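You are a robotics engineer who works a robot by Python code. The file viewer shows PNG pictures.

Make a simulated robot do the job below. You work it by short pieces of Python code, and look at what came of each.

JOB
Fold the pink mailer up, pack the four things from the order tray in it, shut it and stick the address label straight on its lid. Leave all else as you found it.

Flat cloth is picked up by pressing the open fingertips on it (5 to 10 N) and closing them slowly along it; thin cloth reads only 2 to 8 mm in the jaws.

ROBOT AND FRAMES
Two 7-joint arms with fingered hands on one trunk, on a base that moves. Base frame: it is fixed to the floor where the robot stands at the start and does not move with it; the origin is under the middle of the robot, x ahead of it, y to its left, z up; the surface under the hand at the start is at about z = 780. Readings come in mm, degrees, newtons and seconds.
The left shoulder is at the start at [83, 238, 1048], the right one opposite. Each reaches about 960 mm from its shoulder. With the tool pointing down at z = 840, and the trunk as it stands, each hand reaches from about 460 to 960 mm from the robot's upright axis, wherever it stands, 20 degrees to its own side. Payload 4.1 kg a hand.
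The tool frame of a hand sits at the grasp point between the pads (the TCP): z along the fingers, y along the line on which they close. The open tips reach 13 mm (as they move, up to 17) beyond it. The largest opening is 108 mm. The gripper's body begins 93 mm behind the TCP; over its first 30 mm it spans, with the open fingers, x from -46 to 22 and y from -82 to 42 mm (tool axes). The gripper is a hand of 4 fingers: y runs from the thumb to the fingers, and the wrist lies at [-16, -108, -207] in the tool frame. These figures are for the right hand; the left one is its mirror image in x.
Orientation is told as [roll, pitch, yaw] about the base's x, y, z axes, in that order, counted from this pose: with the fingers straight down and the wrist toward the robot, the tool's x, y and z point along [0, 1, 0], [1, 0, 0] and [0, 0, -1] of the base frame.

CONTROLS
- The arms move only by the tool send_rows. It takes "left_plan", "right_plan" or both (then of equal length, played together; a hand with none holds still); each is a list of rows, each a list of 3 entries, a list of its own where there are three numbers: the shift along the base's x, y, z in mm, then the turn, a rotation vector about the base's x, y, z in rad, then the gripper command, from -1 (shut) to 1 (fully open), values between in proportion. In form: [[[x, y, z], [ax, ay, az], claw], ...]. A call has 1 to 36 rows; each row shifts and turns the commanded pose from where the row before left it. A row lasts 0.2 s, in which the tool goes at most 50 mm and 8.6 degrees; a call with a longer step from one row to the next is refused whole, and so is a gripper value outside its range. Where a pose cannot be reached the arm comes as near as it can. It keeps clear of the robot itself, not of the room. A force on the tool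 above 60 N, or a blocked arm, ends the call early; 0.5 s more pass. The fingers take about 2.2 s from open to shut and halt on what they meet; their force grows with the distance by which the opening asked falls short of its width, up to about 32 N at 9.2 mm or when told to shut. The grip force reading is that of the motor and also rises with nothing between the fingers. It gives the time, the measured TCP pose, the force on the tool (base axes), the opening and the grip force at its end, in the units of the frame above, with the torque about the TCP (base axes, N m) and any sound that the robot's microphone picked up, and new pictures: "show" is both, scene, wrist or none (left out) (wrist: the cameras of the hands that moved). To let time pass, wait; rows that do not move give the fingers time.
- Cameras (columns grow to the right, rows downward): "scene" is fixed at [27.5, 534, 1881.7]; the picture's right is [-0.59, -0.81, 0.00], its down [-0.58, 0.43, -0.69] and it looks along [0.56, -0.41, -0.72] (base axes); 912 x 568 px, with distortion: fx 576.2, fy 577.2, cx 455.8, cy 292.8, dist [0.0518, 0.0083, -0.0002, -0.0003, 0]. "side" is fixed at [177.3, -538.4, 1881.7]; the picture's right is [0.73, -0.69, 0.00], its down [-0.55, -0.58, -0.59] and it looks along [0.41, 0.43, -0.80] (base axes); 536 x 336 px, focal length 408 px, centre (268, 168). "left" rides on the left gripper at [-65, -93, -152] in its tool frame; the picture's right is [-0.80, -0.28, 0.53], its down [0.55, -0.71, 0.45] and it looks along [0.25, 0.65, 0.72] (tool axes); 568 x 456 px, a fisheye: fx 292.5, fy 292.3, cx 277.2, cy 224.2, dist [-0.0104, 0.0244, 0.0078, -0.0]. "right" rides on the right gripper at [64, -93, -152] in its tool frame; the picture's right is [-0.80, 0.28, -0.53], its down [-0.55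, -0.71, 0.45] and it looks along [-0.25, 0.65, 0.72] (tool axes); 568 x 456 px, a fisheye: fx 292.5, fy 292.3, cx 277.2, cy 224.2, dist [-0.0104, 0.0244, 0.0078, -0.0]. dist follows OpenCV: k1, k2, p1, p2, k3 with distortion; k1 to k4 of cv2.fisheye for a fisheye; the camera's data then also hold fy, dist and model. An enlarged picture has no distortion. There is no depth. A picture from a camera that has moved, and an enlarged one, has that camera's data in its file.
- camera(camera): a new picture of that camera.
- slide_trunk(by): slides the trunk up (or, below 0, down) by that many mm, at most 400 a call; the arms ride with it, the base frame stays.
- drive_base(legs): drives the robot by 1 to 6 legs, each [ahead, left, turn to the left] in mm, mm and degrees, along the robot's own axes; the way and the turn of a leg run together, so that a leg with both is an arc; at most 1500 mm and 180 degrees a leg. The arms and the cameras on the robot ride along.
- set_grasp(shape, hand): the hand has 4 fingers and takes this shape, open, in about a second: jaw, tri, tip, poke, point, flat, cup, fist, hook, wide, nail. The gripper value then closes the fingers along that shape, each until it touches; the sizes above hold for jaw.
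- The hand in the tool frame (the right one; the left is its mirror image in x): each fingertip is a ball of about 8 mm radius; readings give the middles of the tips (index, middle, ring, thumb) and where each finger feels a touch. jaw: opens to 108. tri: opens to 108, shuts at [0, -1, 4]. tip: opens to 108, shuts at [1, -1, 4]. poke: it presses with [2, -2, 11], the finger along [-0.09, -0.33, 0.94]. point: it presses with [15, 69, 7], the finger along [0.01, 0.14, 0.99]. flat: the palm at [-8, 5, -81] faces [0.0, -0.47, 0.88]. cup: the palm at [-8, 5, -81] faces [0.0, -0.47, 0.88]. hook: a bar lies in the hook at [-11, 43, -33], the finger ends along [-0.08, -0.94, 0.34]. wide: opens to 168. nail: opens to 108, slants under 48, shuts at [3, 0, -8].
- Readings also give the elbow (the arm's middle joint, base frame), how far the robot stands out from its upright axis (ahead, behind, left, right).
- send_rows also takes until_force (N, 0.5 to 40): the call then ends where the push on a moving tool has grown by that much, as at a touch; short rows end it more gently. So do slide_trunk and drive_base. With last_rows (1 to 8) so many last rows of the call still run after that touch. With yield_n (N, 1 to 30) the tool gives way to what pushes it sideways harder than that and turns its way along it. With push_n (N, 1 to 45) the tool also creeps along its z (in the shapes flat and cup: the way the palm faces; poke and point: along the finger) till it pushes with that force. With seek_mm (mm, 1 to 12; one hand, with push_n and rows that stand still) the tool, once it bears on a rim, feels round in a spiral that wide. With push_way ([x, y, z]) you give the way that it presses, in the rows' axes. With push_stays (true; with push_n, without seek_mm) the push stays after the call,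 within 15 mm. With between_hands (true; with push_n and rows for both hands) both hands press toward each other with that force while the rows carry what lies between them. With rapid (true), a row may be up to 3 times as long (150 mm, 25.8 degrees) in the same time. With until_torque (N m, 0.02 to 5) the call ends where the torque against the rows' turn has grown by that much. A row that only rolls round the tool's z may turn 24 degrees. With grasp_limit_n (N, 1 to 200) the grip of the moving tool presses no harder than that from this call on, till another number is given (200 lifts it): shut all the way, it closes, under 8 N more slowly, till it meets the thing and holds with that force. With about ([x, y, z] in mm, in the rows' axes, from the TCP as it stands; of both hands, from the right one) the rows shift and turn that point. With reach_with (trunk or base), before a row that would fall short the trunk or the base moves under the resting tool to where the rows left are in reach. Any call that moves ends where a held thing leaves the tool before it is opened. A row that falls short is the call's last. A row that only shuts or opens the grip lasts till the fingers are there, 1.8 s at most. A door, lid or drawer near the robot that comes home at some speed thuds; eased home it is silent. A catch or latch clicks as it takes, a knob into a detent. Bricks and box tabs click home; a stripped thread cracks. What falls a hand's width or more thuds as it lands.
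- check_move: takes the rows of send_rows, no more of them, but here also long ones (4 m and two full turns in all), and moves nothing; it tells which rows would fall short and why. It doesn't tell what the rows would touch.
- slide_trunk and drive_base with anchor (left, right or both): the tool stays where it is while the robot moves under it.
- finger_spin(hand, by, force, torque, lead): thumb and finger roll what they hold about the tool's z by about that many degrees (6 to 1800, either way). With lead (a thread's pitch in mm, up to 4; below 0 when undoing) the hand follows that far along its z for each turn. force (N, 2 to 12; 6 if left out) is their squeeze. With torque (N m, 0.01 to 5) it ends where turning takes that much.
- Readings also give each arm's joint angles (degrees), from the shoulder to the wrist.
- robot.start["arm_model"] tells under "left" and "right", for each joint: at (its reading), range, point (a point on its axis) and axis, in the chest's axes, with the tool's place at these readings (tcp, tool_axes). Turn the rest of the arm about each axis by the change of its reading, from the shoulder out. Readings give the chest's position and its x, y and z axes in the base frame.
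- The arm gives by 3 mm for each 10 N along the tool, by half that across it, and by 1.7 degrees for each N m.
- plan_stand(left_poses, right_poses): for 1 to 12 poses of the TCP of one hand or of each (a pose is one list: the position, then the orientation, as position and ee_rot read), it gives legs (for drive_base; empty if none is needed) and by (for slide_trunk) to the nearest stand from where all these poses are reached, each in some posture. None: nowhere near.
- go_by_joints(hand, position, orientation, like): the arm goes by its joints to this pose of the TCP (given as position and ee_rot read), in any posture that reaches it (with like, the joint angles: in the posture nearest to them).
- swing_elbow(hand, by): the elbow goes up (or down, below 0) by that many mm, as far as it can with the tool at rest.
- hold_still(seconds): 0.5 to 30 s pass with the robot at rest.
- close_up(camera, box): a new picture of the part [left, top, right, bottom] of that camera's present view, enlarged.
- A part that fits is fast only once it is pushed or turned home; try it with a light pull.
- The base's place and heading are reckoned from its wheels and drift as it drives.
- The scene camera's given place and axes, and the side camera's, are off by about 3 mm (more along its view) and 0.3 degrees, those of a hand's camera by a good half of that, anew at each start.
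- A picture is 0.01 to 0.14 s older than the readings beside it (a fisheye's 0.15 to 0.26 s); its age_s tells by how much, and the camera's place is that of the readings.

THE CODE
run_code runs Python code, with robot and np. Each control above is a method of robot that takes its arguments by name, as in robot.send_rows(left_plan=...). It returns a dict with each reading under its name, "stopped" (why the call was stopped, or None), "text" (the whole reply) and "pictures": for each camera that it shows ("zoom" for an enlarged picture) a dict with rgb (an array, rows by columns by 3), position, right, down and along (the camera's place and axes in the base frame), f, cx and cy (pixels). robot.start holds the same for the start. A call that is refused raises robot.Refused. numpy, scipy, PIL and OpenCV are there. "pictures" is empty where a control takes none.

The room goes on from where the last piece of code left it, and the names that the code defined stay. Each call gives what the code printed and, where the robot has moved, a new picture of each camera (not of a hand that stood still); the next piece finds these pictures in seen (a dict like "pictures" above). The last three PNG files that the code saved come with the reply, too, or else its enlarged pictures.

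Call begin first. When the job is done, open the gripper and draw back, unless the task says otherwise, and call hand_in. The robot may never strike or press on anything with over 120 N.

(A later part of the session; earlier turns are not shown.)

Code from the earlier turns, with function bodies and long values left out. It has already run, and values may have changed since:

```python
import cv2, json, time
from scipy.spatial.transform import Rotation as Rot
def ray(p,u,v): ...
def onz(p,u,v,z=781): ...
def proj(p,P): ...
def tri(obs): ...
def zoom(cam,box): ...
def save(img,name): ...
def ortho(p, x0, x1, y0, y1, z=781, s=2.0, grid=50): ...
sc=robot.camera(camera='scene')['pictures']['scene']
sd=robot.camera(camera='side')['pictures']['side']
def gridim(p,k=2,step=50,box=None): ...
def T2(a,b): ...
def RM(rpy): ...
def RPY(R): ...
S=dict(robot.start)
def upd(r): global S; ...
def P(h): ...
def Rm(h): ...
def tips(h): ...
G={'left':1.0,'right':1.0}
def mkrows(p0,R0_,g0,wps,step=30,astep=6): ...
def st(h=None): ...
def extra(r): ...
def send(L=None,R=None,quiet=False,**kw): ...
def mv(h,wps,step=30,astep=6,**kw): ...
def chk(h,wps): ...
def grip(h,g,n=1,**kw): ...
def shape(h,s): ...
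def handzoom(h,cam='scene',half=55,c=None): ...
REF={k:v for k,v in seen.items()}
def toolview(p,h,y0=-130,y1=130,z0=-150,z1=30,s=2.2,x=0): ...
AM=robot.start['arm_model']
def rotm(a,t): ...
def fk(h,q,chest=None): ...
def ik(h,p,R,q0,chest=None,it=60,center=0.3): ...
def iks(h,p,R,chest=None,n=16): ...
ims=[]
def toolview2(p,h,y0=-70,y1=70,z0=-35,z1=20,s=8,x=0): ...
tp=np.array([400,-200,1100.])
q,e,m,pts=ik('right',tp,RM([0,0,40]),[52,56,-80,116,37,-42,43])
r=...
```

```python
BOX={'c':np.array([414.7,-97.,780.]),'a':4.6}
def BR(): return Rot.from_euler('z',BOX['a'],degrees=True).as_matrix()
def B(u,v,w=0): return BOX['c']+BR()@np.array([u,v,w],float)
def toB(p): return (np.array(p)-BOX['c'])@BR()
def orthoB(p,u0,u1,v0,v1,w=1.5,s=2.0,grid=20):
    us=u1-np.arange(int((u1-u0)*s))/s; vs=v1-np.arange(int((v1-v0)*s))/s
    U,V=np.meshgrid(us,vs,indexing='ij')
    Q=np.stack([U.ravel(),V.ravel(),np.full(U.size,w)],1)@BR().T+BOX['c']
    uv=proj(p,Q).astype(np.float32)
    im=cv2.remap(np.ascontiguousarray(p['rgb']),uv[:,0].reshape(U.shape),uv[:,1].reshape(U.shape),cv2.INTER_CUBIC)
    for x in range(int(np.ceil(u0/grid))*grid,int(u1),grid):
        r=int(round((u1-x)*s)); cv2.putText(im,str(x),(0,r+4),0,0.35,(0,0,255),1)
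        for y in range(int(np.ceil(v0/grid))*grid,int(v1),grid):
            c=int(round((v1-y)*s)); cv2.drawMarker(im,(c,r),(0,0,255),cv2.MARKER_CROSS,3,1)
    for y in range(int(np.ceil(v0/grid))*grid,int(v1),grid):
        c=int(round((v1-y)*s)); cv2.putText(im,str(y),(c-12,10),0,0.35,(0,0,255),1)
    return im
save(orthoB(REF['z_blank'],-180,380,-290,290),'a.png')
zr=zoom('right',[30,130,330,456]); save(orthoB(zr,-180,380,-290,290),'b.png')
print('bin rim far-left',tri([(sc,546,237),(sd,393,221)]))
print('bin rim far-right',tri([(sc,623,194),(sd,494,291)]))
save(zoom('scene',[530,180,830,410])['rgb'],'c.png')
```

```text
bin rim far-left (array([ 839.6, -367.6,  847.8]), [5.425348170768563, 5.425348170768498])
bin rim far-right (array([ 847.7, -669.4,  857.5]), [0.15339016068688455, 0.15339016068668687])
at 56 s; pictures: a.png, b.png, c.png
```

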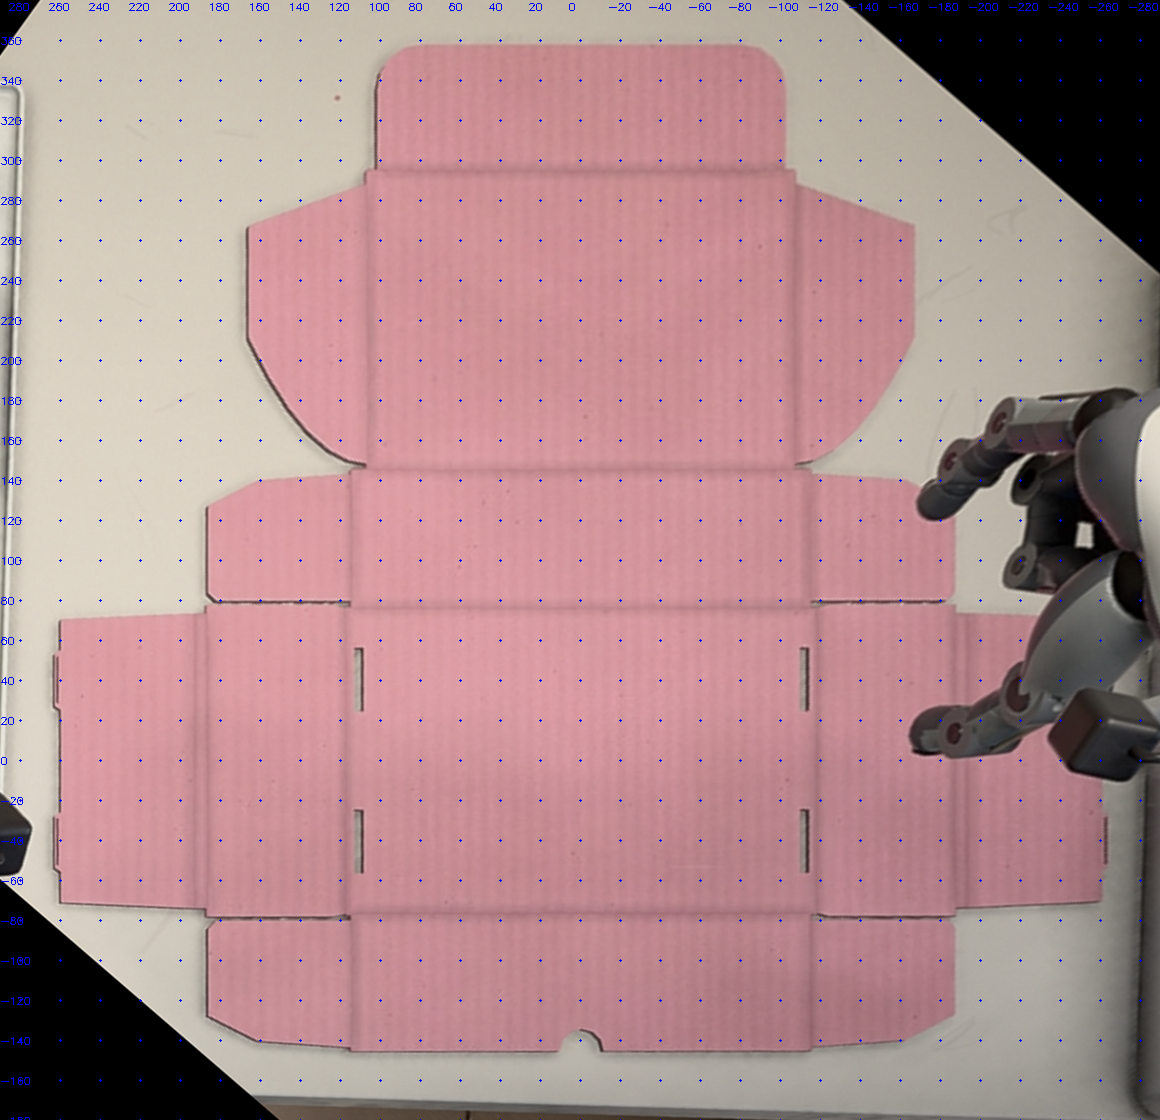

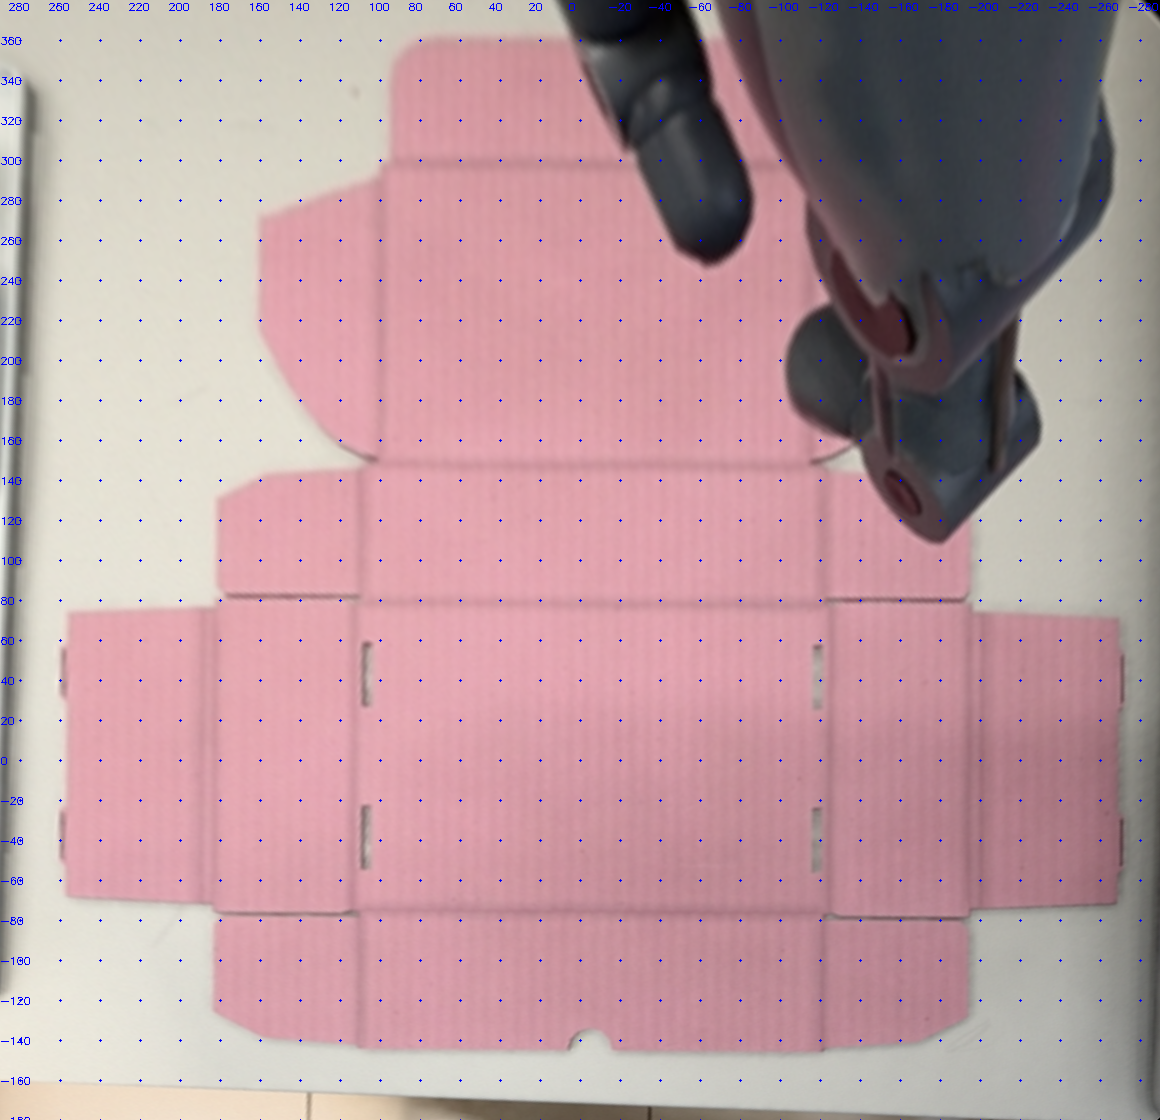

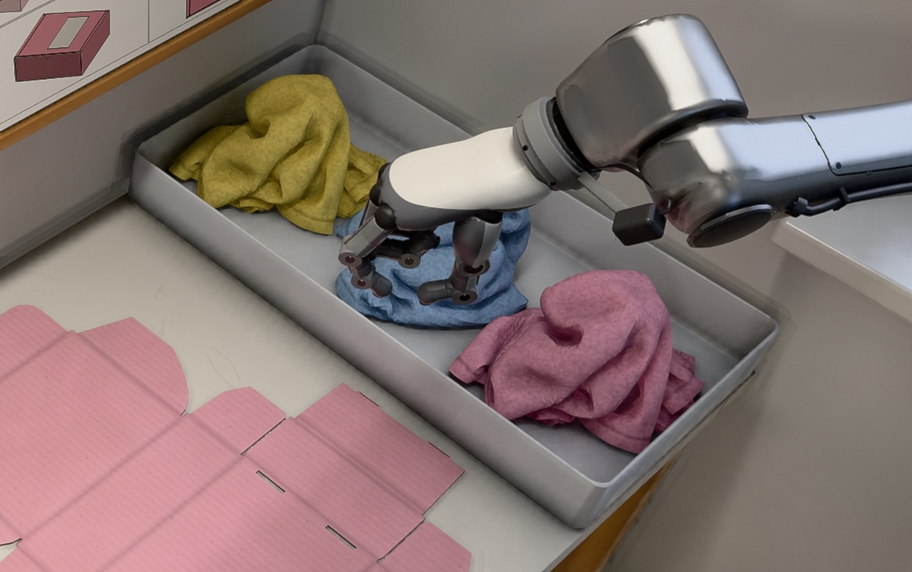

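```python
BOX['c']=np.array([417.,-103.,780.]); BOX['a']=4.7
A=BOX['a']
chk('left',[([400,250,1000],[0,0,-40]),(B(0,65,120),[0,0,A-90]),(B(0,65,15),None)])
chk('right',[(B(-120,-70,150),[0,-5,A+10]),(B(-135,-45,20),[0,-5,A])])
mv('right',[(B(-120,-90,170),[0,-5,A+10],-0.3)])
mv('left',[([400,250,1000],[0,0,-40],0.0),(B(0,65,120),[0,0,A-90]),(B(0,65,35),None)])
```

```text
every row is in reach
left fingertips at the last pose, as now bent (base frame): [[406.0, -101.0, 792.0], [425.0, -101.0, 792.0], [443.0, -99.0, 796.0], [412.0, 22.0, 795.0]]
right hand would fall short: row 2, 3 (row 2: joint 3, 4 at its end (1 is at the shoulder); short by 32.0 mm and 4.0 degrees; another posture of the arm reaches the last pose; with reach_with the robot looks for a place from which the rows are in reach)
right fingertips at the last pose, as now bent (base frame): [[302.0, -155.0, 808.0], [279.0, -168.0, 850.0], [275.0, -187.0, 859.0], [268.0, -159.0, 806.0]]
   >> right hand out of reach, approached as far as the arm can: row 5 (row 5: joint 3, 4 at its end (1 is at the shoulder); short by 7.0 mm and 1.0 degrees) | right joints allow a turn about the tool's z of: [0.0, -30.0]
R p [ 325.5 -203.8  979.5] r [-0.2 -3.9 19.9] F [ 0.4 -0.3 -0.1] w 31.5 gf 0.1 j [ 121   77 -147  144   15  -39  109] el [  98 -509 1380]
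   >> left joints allow a turn about the tool's z of: [140.0, -120.0]
L p [411.4 -42.  816.3] r [  0.   -0.2 -85.5] F [-0.5 -0.3  0. ] w 53.3 gf 0.1 j [ 49  26 -50 100  67 -70 -18] el [206 341 965]
at 64 s; pictures: scene, right, left, side
```

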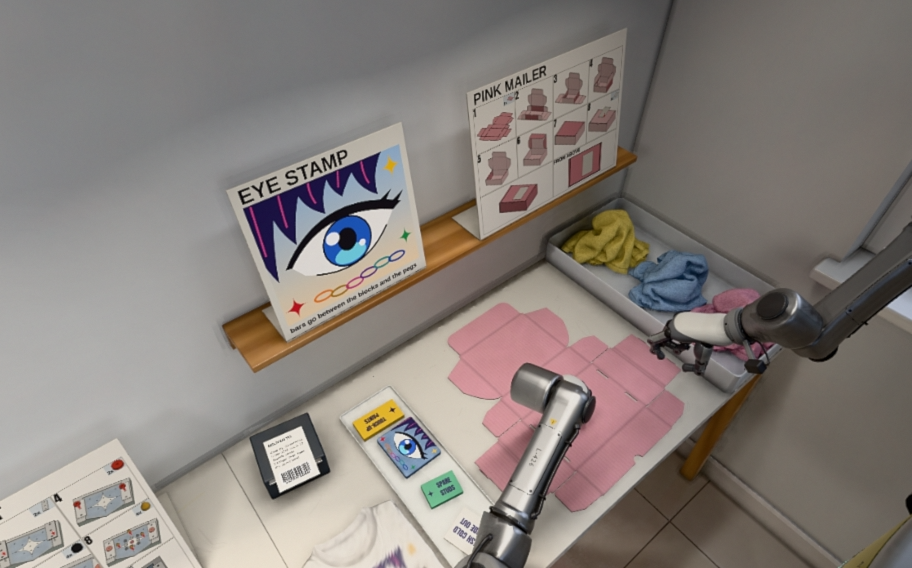

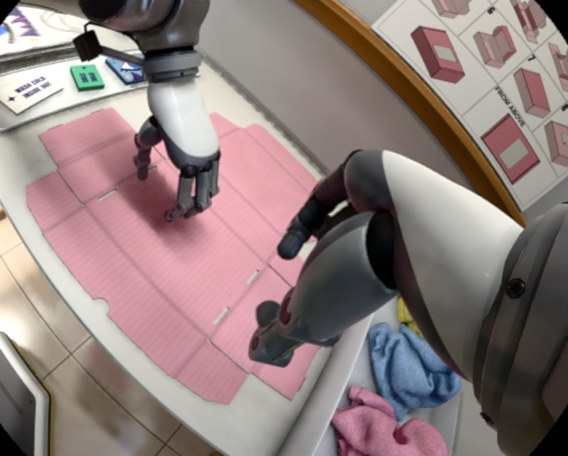

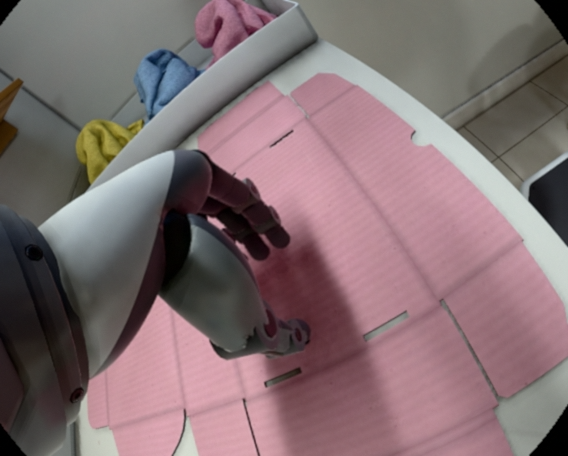

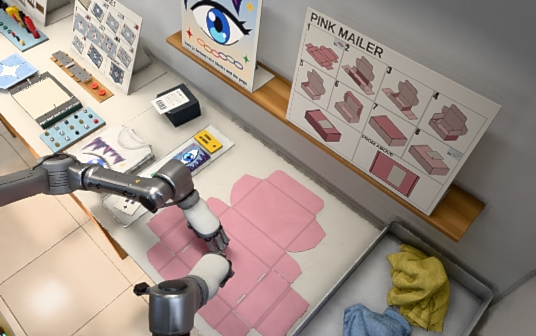

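```python
poses=[('front',B(-130,-45,5),[0,-7,A]),('front2',B(-60,-45,70),[0,0,A]),('side',B(0,-200,5),[0,-7,A+90]),('sidein',B(0,-70,60),[0,0,A+90]),('lidflap',B(230,-140,5),[0,-7,A+90]),('back',B(80,-50,70),[0,0,A]),('yaw45',B(-100,-160,5),[0,0,A+45]),('yaw135',B(100,-160,5),[0,0,A+135])]
for bx in (-180,-240,-300,-360):
  for cz in (1080,1170,1260):
    o=[]
    for n,p,rpy in poses:
        best=-99
        for q0 in ([47,46,-76,118,18,-78,88],[45,47,-54,103,86,-61,-38]):
            q,e,m,pts=ik('right',p,RM(rpy),q0,[bx,0,cz])
            if e<3: best=max(best,m)
        o.append(int(best))
    print(bx,cz,o)
```

```text
-180 1080 [-99, 4, 49, 40, -99, 31, 11, 5]
-180 1170 [9, 10, 52, 43, -99, 36, 18, -99]
-180 1260 [22, 21, 48, 51, -99, 44, 29, -99]
-240 1080 [6, 15, 31, 41, -99, 44, 21, -99]
-240 1170 [16, 21, 40, 45, -99, 49, 28, -99]
-240 1260 [29, 30, 33, 52, -99, 55, 37, -99]
-300 1080 [15, 27, 24, 35, -99, 50, 33, -99]
-300 1170 [25, 32, -99, 38, -99, 54, 39, -99]
-300 1260 [37, 41, -99, 39, -99, 54, 48, -99]
-360 1080 [26, 39, -99, 26, -99, 54, 46, -99]
-360 1170 [35, 44, -99, -99, -99, 51, 52, -99]
-360 1260 [47, 53, -99, -99, -99, 43, 62, -99]
at 64 s; pictures: none, as the robot has not moved
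```

```python
def mv(h,wps,step=30,astep=6,check=True,**kw):
    rows=mkrows(P(h),Rm(h),G[h],wps,step,astep)
    if check:
        r=robot.check_move(**{h+'_plan':mkrows(P(h),Rm(h),G[h],[w[:3] for w in wps],50 if len(rows)<36 else 100,10 if len(rows)<36 else 20)[:36]})
        if 'every row is in reach' not in r['text']: print(r['text']); raise RuntimeError('not in reach')
    return send(**{h[0].upper():rows},**kw)
r=upd(robot.slide_trunk(by=90)); extra(r); print(S['chest position'])
mv('right',[(B(-110,-100,200),[0,-5,A+15],-0.3)])
mv('left',[(B(0,62,25),[0,0,A-90],0.0)])
r=mv('left',[(B(0,62,0),[0,0,A-90],0.0)],step=3,until_force=3)
print(r['text']); print(toB(tips('left')))
```

```text
[-173.6, -1.2, 1262.8]
   >> right joints allow a turn about the tool's z of: [20.0, -360.0]
R p [ 314.5 -211.5  981.8] r [ 0.  -4.9 19.9] F [-0.5  0.2 -1. ] w 35.3 gf 0.0 j [  92   77 -130  142    2  -48  108] el [ 126 -539 1367]
   >> left joints allow a turn about the tool's z of: [110.0, -110.0]
L p [412.8 -41.2 805.2] r [  0.    0.3 -85.4] F [ 0.8  0.2 -0.1] w 53.3 gf 0.0 j [ 44  22 -54  90  63 -62 -27] el [ 178  325 1020]
   >> left_touch: [[-12.0, 35.7, 13.1], -, -, -] | left joints allow a turn about the tool's z of: [90.0, -100.0] | stopped in row 5 (left hand): the force on the tool changed by as much as was asked; the commanded pose now lies on the row's line, as far along as the tool got
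L p [412.4 -41.8 794.8] r [  0.    0.2 -84.8] F [ 0.5  0.8 -0.1] w 54.0 gf 0.1 j [ 43  21 -54  89  63 -61 -27] el [ 181  322 1013]
time: 69.6
left_position: [412.4, -41.8, 794.8]
left_ee_rot: [0.0, 0.2, -84.8]
left_contact_force: [0.5, 0.8, -0.1]
left_wrist_torque: [-0.03, 0.04, -0.01]
left_gripper_width: 54.0
left_grip_force: 0.1
left_shape: jaw
left_fingertips: [[-8.2, 33.9, 4.3], [9.5, 35.2, 3.7], [27.0, 35.6, -0.2], [3.8, -34.6, 3.9]]
left_touch: [[-12.0, 35.7, 13.1], -, -, -]
left_joint angles: [43.1, 21.4, -54.4, 89.1, 62.9, -61.4, -26.8]
left_elbow: [180.9, 322.0, 1013.0]
right_position: [314.6, -211.6, 981.7]
right_ee_rot: [0.0, -4.9, 19.9]
right_contact_force: [0.3, 0.1, -0.2]
right_wrist_torque: [0.01, 0.02, 0.01]
right_gripper_width: 35.3
right_grip_force: 0.1
right_shape: nail
right_fingertips: [[0.8, 25.7, -7.5], [-9.9, -3.4, -51.5], [-27.5, -8.4, -60.0], [-0.9, -26.7, -7.6]]
right_joint angles: [91.9, 76.9, -130.4, 141.6, 1.7, -47.5, 107.9]
right_elbow: [126.5, -539.1, 1367.1]
left joints allow a turn about the tool's z of: [90.0, -100.0]
trunk travel left (down, up): [-771.0, 169.0]
robot x, y, heading: [-178.4, 2.2, 0.3]
stands out: [651.0, 289.0, 395.0, 625.0]
chest position: [-175.5, -0.0, 1264.3]
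chest axes: [[1.0, -0.0001, -0.0039], [0.0001, 1.0, 0.0011], [0.0039, -0.0011, 1.0]]
stopped in row 5 (left hand): the force on the tool changed by as much as was asked; the commanded pose now lies on the row's line, as far along as the tool got
[[-7.5 27.4 10.4]
 [10.2 26.3 11. ]
 [27.7 26.  14.9]
 [ 3.9 96.  11. ]]
at 70 s; pictures: scene, right, left, side
```

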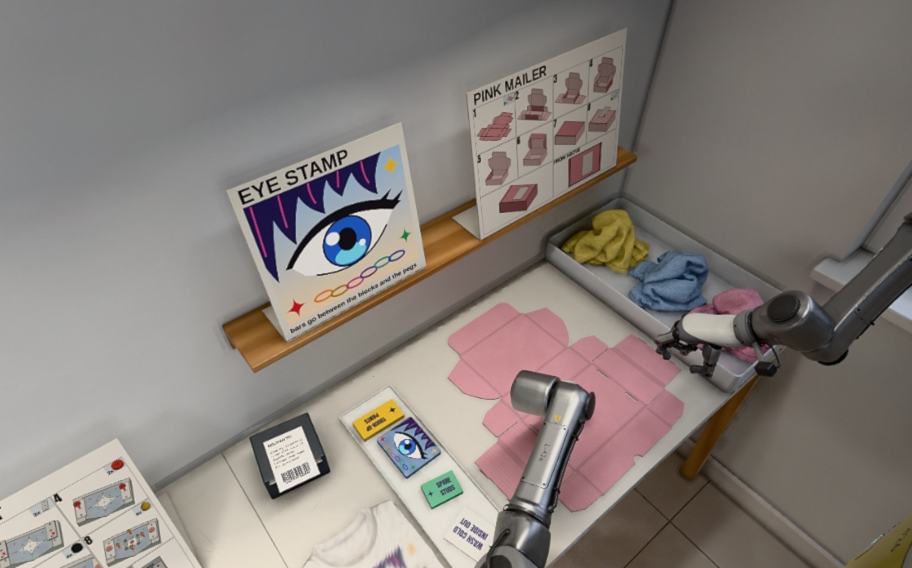

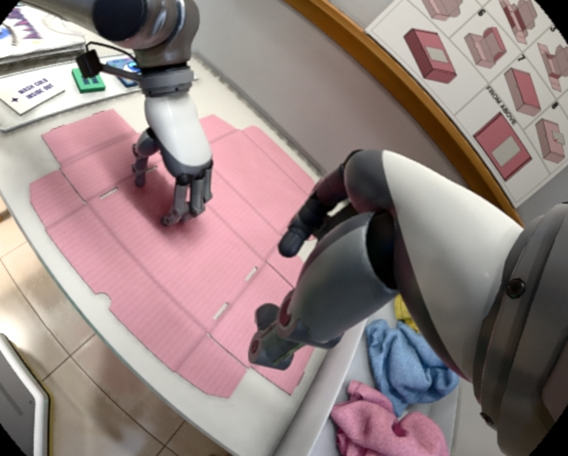

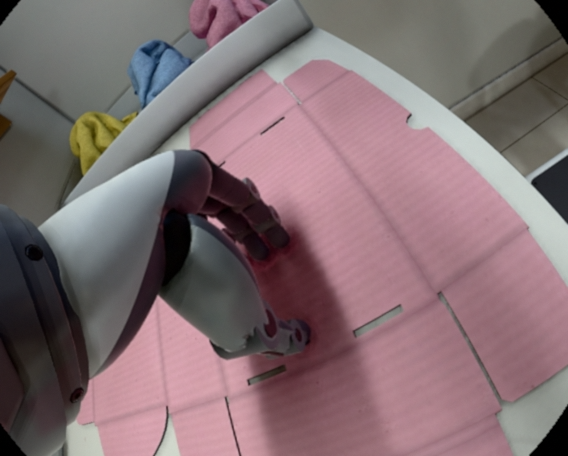

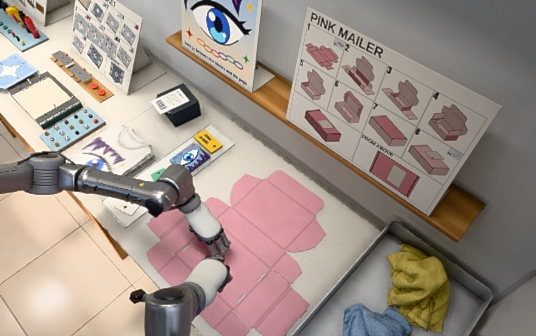

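```python
Z=[0,0,0]
def still(h,n=1): return [[Z,Z,float(G[h])]]*n
def press(h,F,n=5,stay=True,**kw):
    return send(**{h[0].upper():still(h,n)},push_n=F,push_stays=stay,**kw)
def at(pt,target,rpy):
    R=RM(rpy) if np.ndim(rpy)==1 else rpy
    return np.array(target)-R@np.array(pt,float)
def touches(h):
    t=S.get(h+'_touch')
    if t is None: return None
    return [None if not isinstance(x,(list,tuple)) else np.round(toB(P(h)+Rm(h)@np.array(x,float)),1).tolist() for x in t]
press('left',12)
NT=np.array([-0.5,-22.5,2.])
o=[0,-6,A]
mv('right',[(at(NT,B(-153,-45,60),o),o),(at(NT,B(-153,-45,10),o),o)])
r=mv('right',[(at(NT,B(-153,-45,-6),o),o)],step=2,until_force=2)
print(toB(P('right')+Rm('right')@NT),S.get('right_touch'),S['right_fingertips'])
save(zoom('left',[330,60,480,210])['rgb'],'a.png')
save(handzoom('right',half=35,c=B(-140,-45,10))['rgb'],'b.png')
```

```text
>> left_touch: [[-12.8, 36.3, 12.3], [12.2, 33.3, 12.7], -, [-0.3, -38.8, 13.3]] | left joints allow a turn about the tool's z of: [90.0, -100.0]
L p [412.9 -42.3 794.5] r [  0.3   0.1 -84.8] F [-0.5  0.9 13.4] w 53.5 gf 0.1 j [ 43  21 -54  89  63 -61 -27] el [ 183  317 1017]
   >> left_touch: [[-12.4, 35.8, 12.9], [10.7, 34.6, 12.9], -, [0.3, -38.7, 12.2]] | right joints allow a turn about the tool's z of: [70.0, -350.0]
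R p [ 289.3 -156.7  796.1] r [ 0.1 -6.   4.8] F [-0.1  0.   1.1] w 35.3 gf 0.2 j [  64   50 -124  126   -9  -74  128] el [ 202 -464 1176]
   >> left_touch: [[-12.7, 36.0, 12.9], [10.4, 32.9, 11.9], -, [0.2, -39.0, 13.0]] | right joints allow a turn about the tool's z of: [70.0, -350.0] | stopped in row 8 (right hand): the force on the tool changed by as much as was asked; the commanded pose now lies on the row's line, as far along as the tool got
R p [ 290.  -159.6  782.7] r [ 0.2 -6.   4.8] F [-0.1 -0.5  0. ] w 37.0 gf 0.0 j [  62   50 -124  124  -10  -73  128] el [ 197 -464 1168]
[-153.4  -46.5   -1.6] None [[0.8, 25.7, -7.5], [-9.9, -3.4, -51.5], [-27.5, -8.4, -60.0], [-0.7, -27.0, -8.8]]
at 75 s; pictures: scene, right, side, a.png, b.png
```

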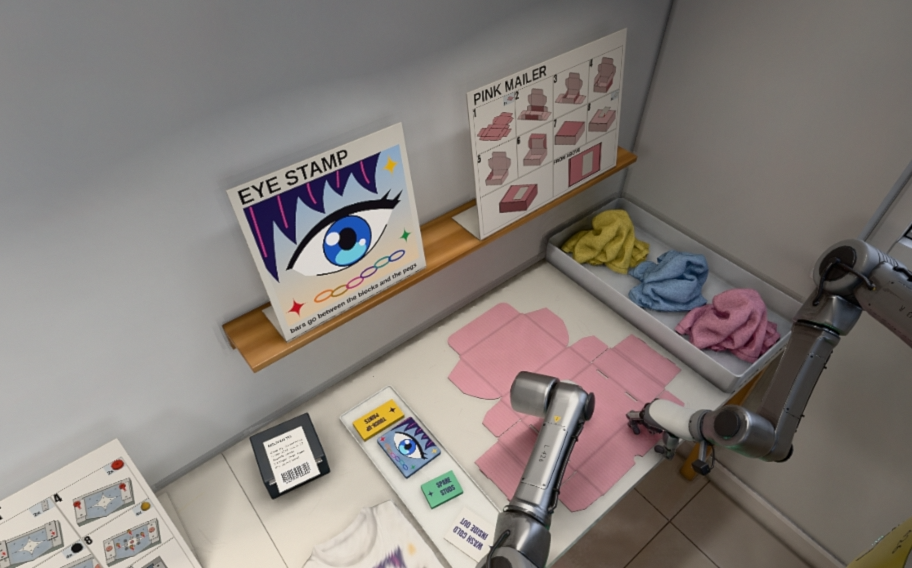

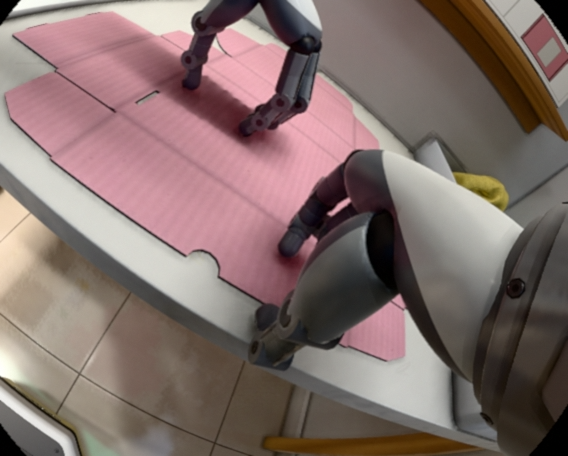

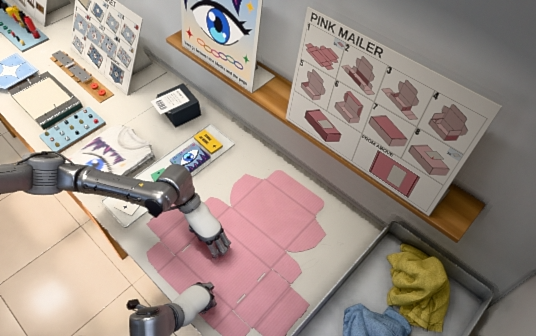

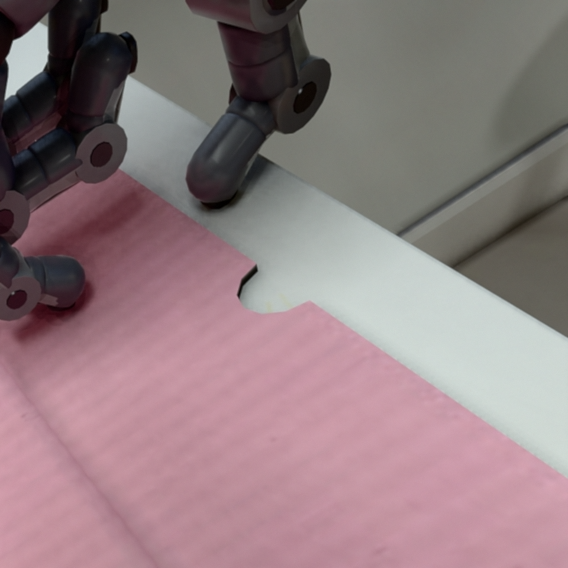

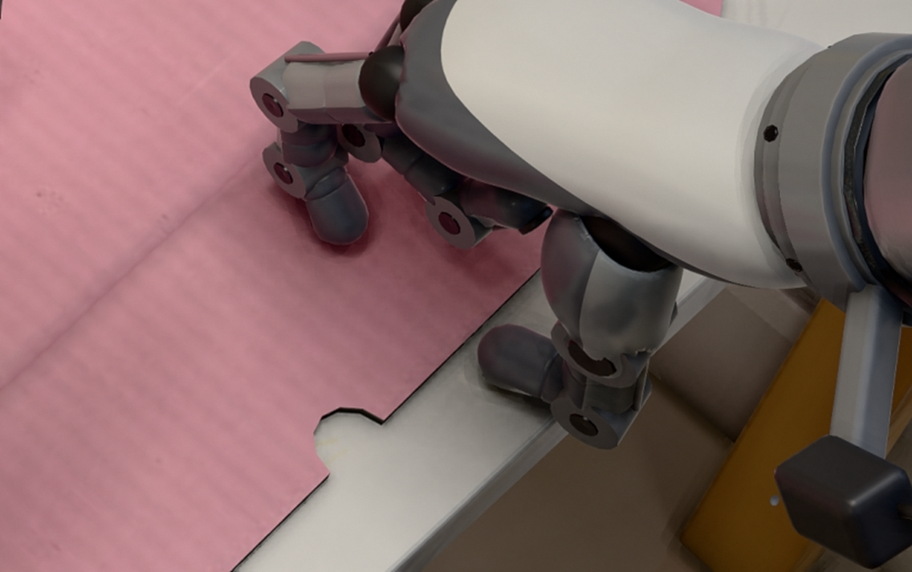

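```python
def extra(r):
    known=('time','left_','right_','trunk travel','robot x','stands out','chest ','left joints allow','right joints allow')
    o=[l for l in r['text'].split('\n') if (not l.startswith(known))]
    if o: print('   >>',' | '.join(o))
def brief(h,pt=None):
    print(h[0].upper(),'B',toB(P(h)+(Rm(h)@pt if pt is not None else 0)),'F',np.array(S[h+'_contact_force'])@BR(),'touch',touches(h),'w',S[h+'_gripper_width'])
def dB(u,v,w): return [float(x) for x in BR()@np.array([u,v,w],float)]
ims=[]
for i in range(5):
    send(R=[[dB(1.5,0,0),Z,G['right']]]*2+still('right',2),push_n=2.5,push_way=[0,0,-1],quiet=True)
    brief('right',NT); print(S['right_fingertips'][3],S.get('right_touch'))
    if i>=1: ims.append(zoom('left',[355,85,415,145])['rgb'])
    if abs(S['right_contact_force'][0])>6: break
save(np.vstack([np.hstack(ims[:2]),np.hstack((ims+ims[-1:]*2)[2:4])]),'a.png')
```

```text
R B [-150.5  -44.7   -2.2] F [-0.7 -1.5  3.5] touch [None, None, None, [-151.7, -40.4, -2.1]] w 36.2
[-0.7, -27.0, -8.8] [None, None, None, [3.8, -23.7, 1.7]]
R B [-146.6  -46.4   -0.8] F [-0.6 -1.   3.5] touch [None, None, None, [-149.0, -43.8, 0.6]] w 36.3
[-0.7, -27.0, -8.8] [None, None, None, [2.1, -24.7, 0.3]]
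R B [-145.3  -45.7   -1.1] F [-4.2 -0.3  2.3] touch [None, None, None, [-148.0, -47.6, 1.3]] w 37.9
[-0.7, -29.5, -9.1] [None, None, None, [-2.4, -25.0, -0.7]]
R B [-143.   -45.8   -0.7] F [-7.4 -1.4  4.3] touch [None, None, None, [-144.7, -46.8, 1.1]] w 37.0
[-1.0, -27.9, -8.5] [None, None, None, [-1.5, -24.0, 0.0]]
at 80 s; pictures: scene, right, side, a.png
```

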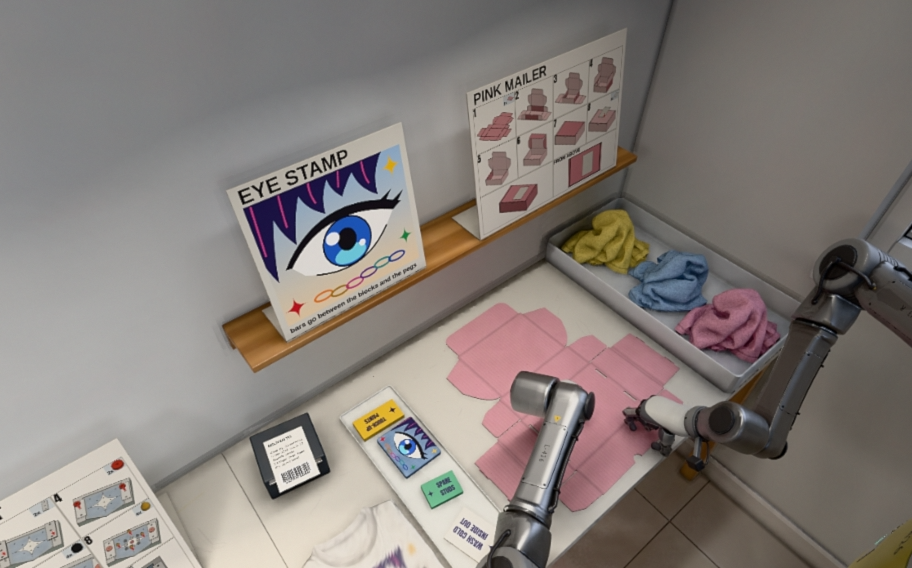

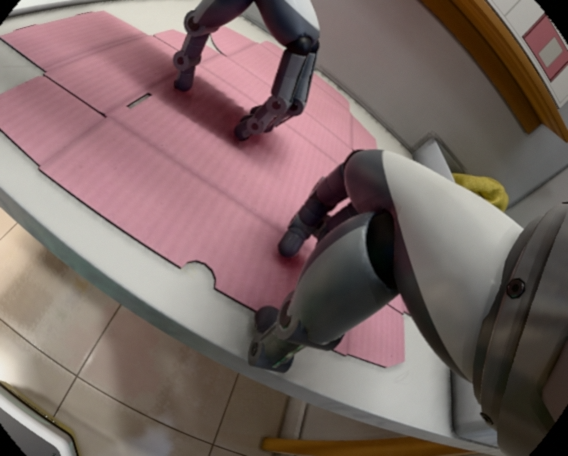

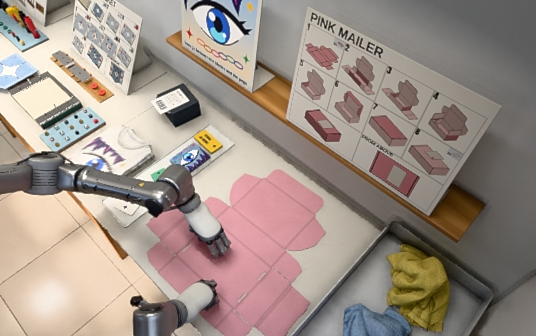

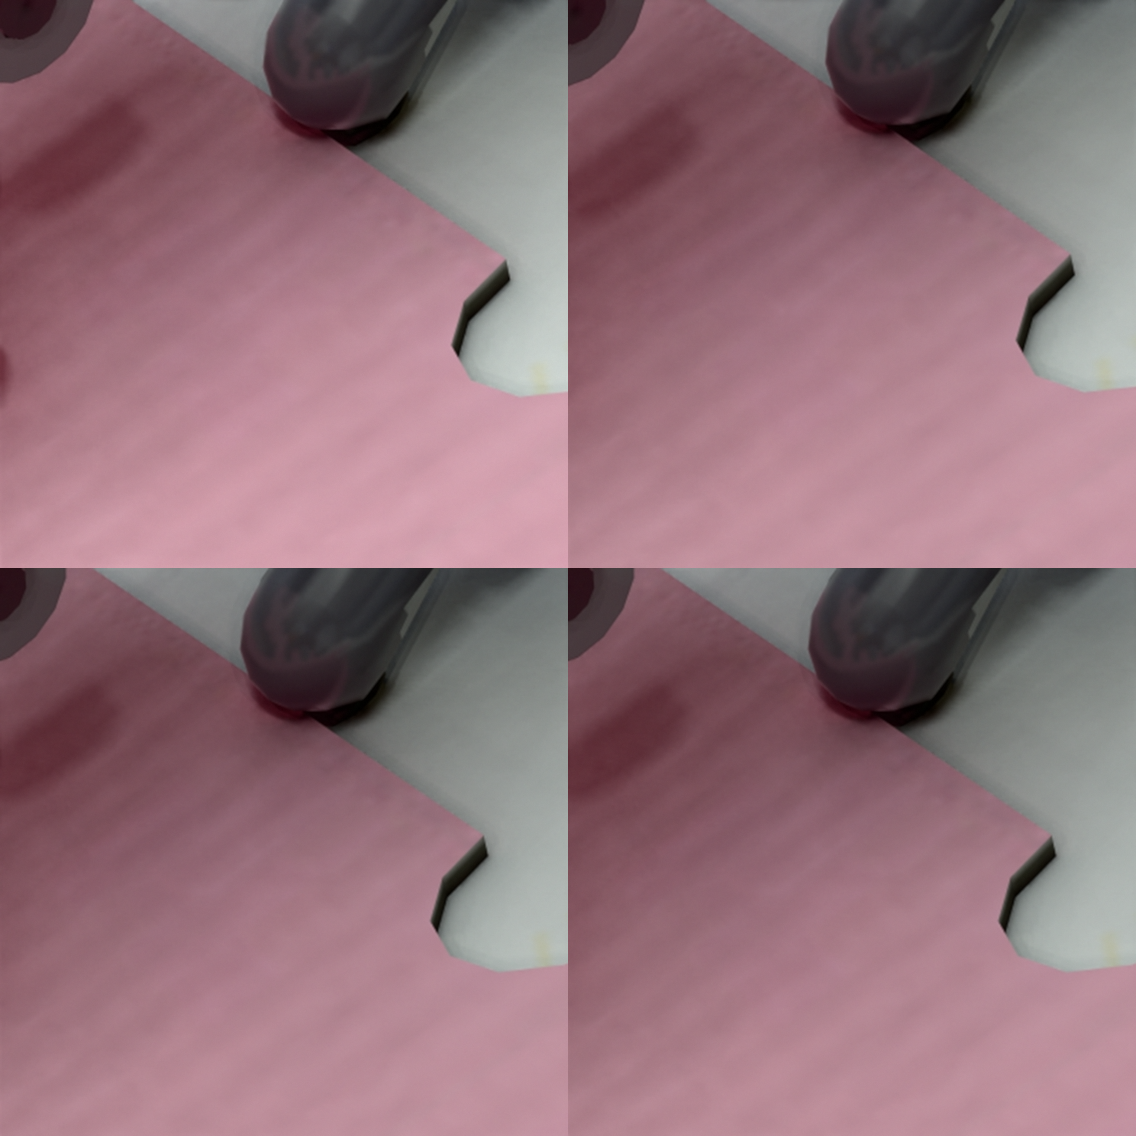

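```python
ims=[]
for i in range(4):
    send(R=[[dB(0.1+0.15*i,0,1.5),Z,G['right']]]*2+still('right',2),quiet=True)
    brief('right',NT); print(S['right_fingertips'][3],S.get('right_touch'))
    ims.append(zoom('left',[345,70,435,160])['rgb'])
save(np.vstack([np.hstack(ims[:2]),np.hstack(ims[2:4])]),'a.png')
```

```text
R B [-142.9  -46.3   -2.5] F [-4.9 -2.2  0.2] touch [None, None, None, [-141.6, -51.4, -0.3]] w 35.2
[-1.3, -26.2, -9.4] [None, None, None, [-5.6, -21.0, -0.1]]
R B [-141.   -46.     4.1] F [-2.9  0.1 -0.5] touch [None, None, None, [-140.2, -52.0, 7.5]] w 36.2
[-0.4, -26.8, -9.0] [None, None, None, [-6.5, -21.3, -1.3]]
R B [-140.7  -46.7    6. ] F [0.3 0.4 0.4] touch None w 36.4
[-0.4, -26.8, -9.0] None
R B [-139.2  -45.7    9.7] F [-0.5  1.2  0.1] touch None w 36.4
[-0.4, -26.8, -9.0] None
at 86 s; pictures: scene, right, left, side, a.png
```

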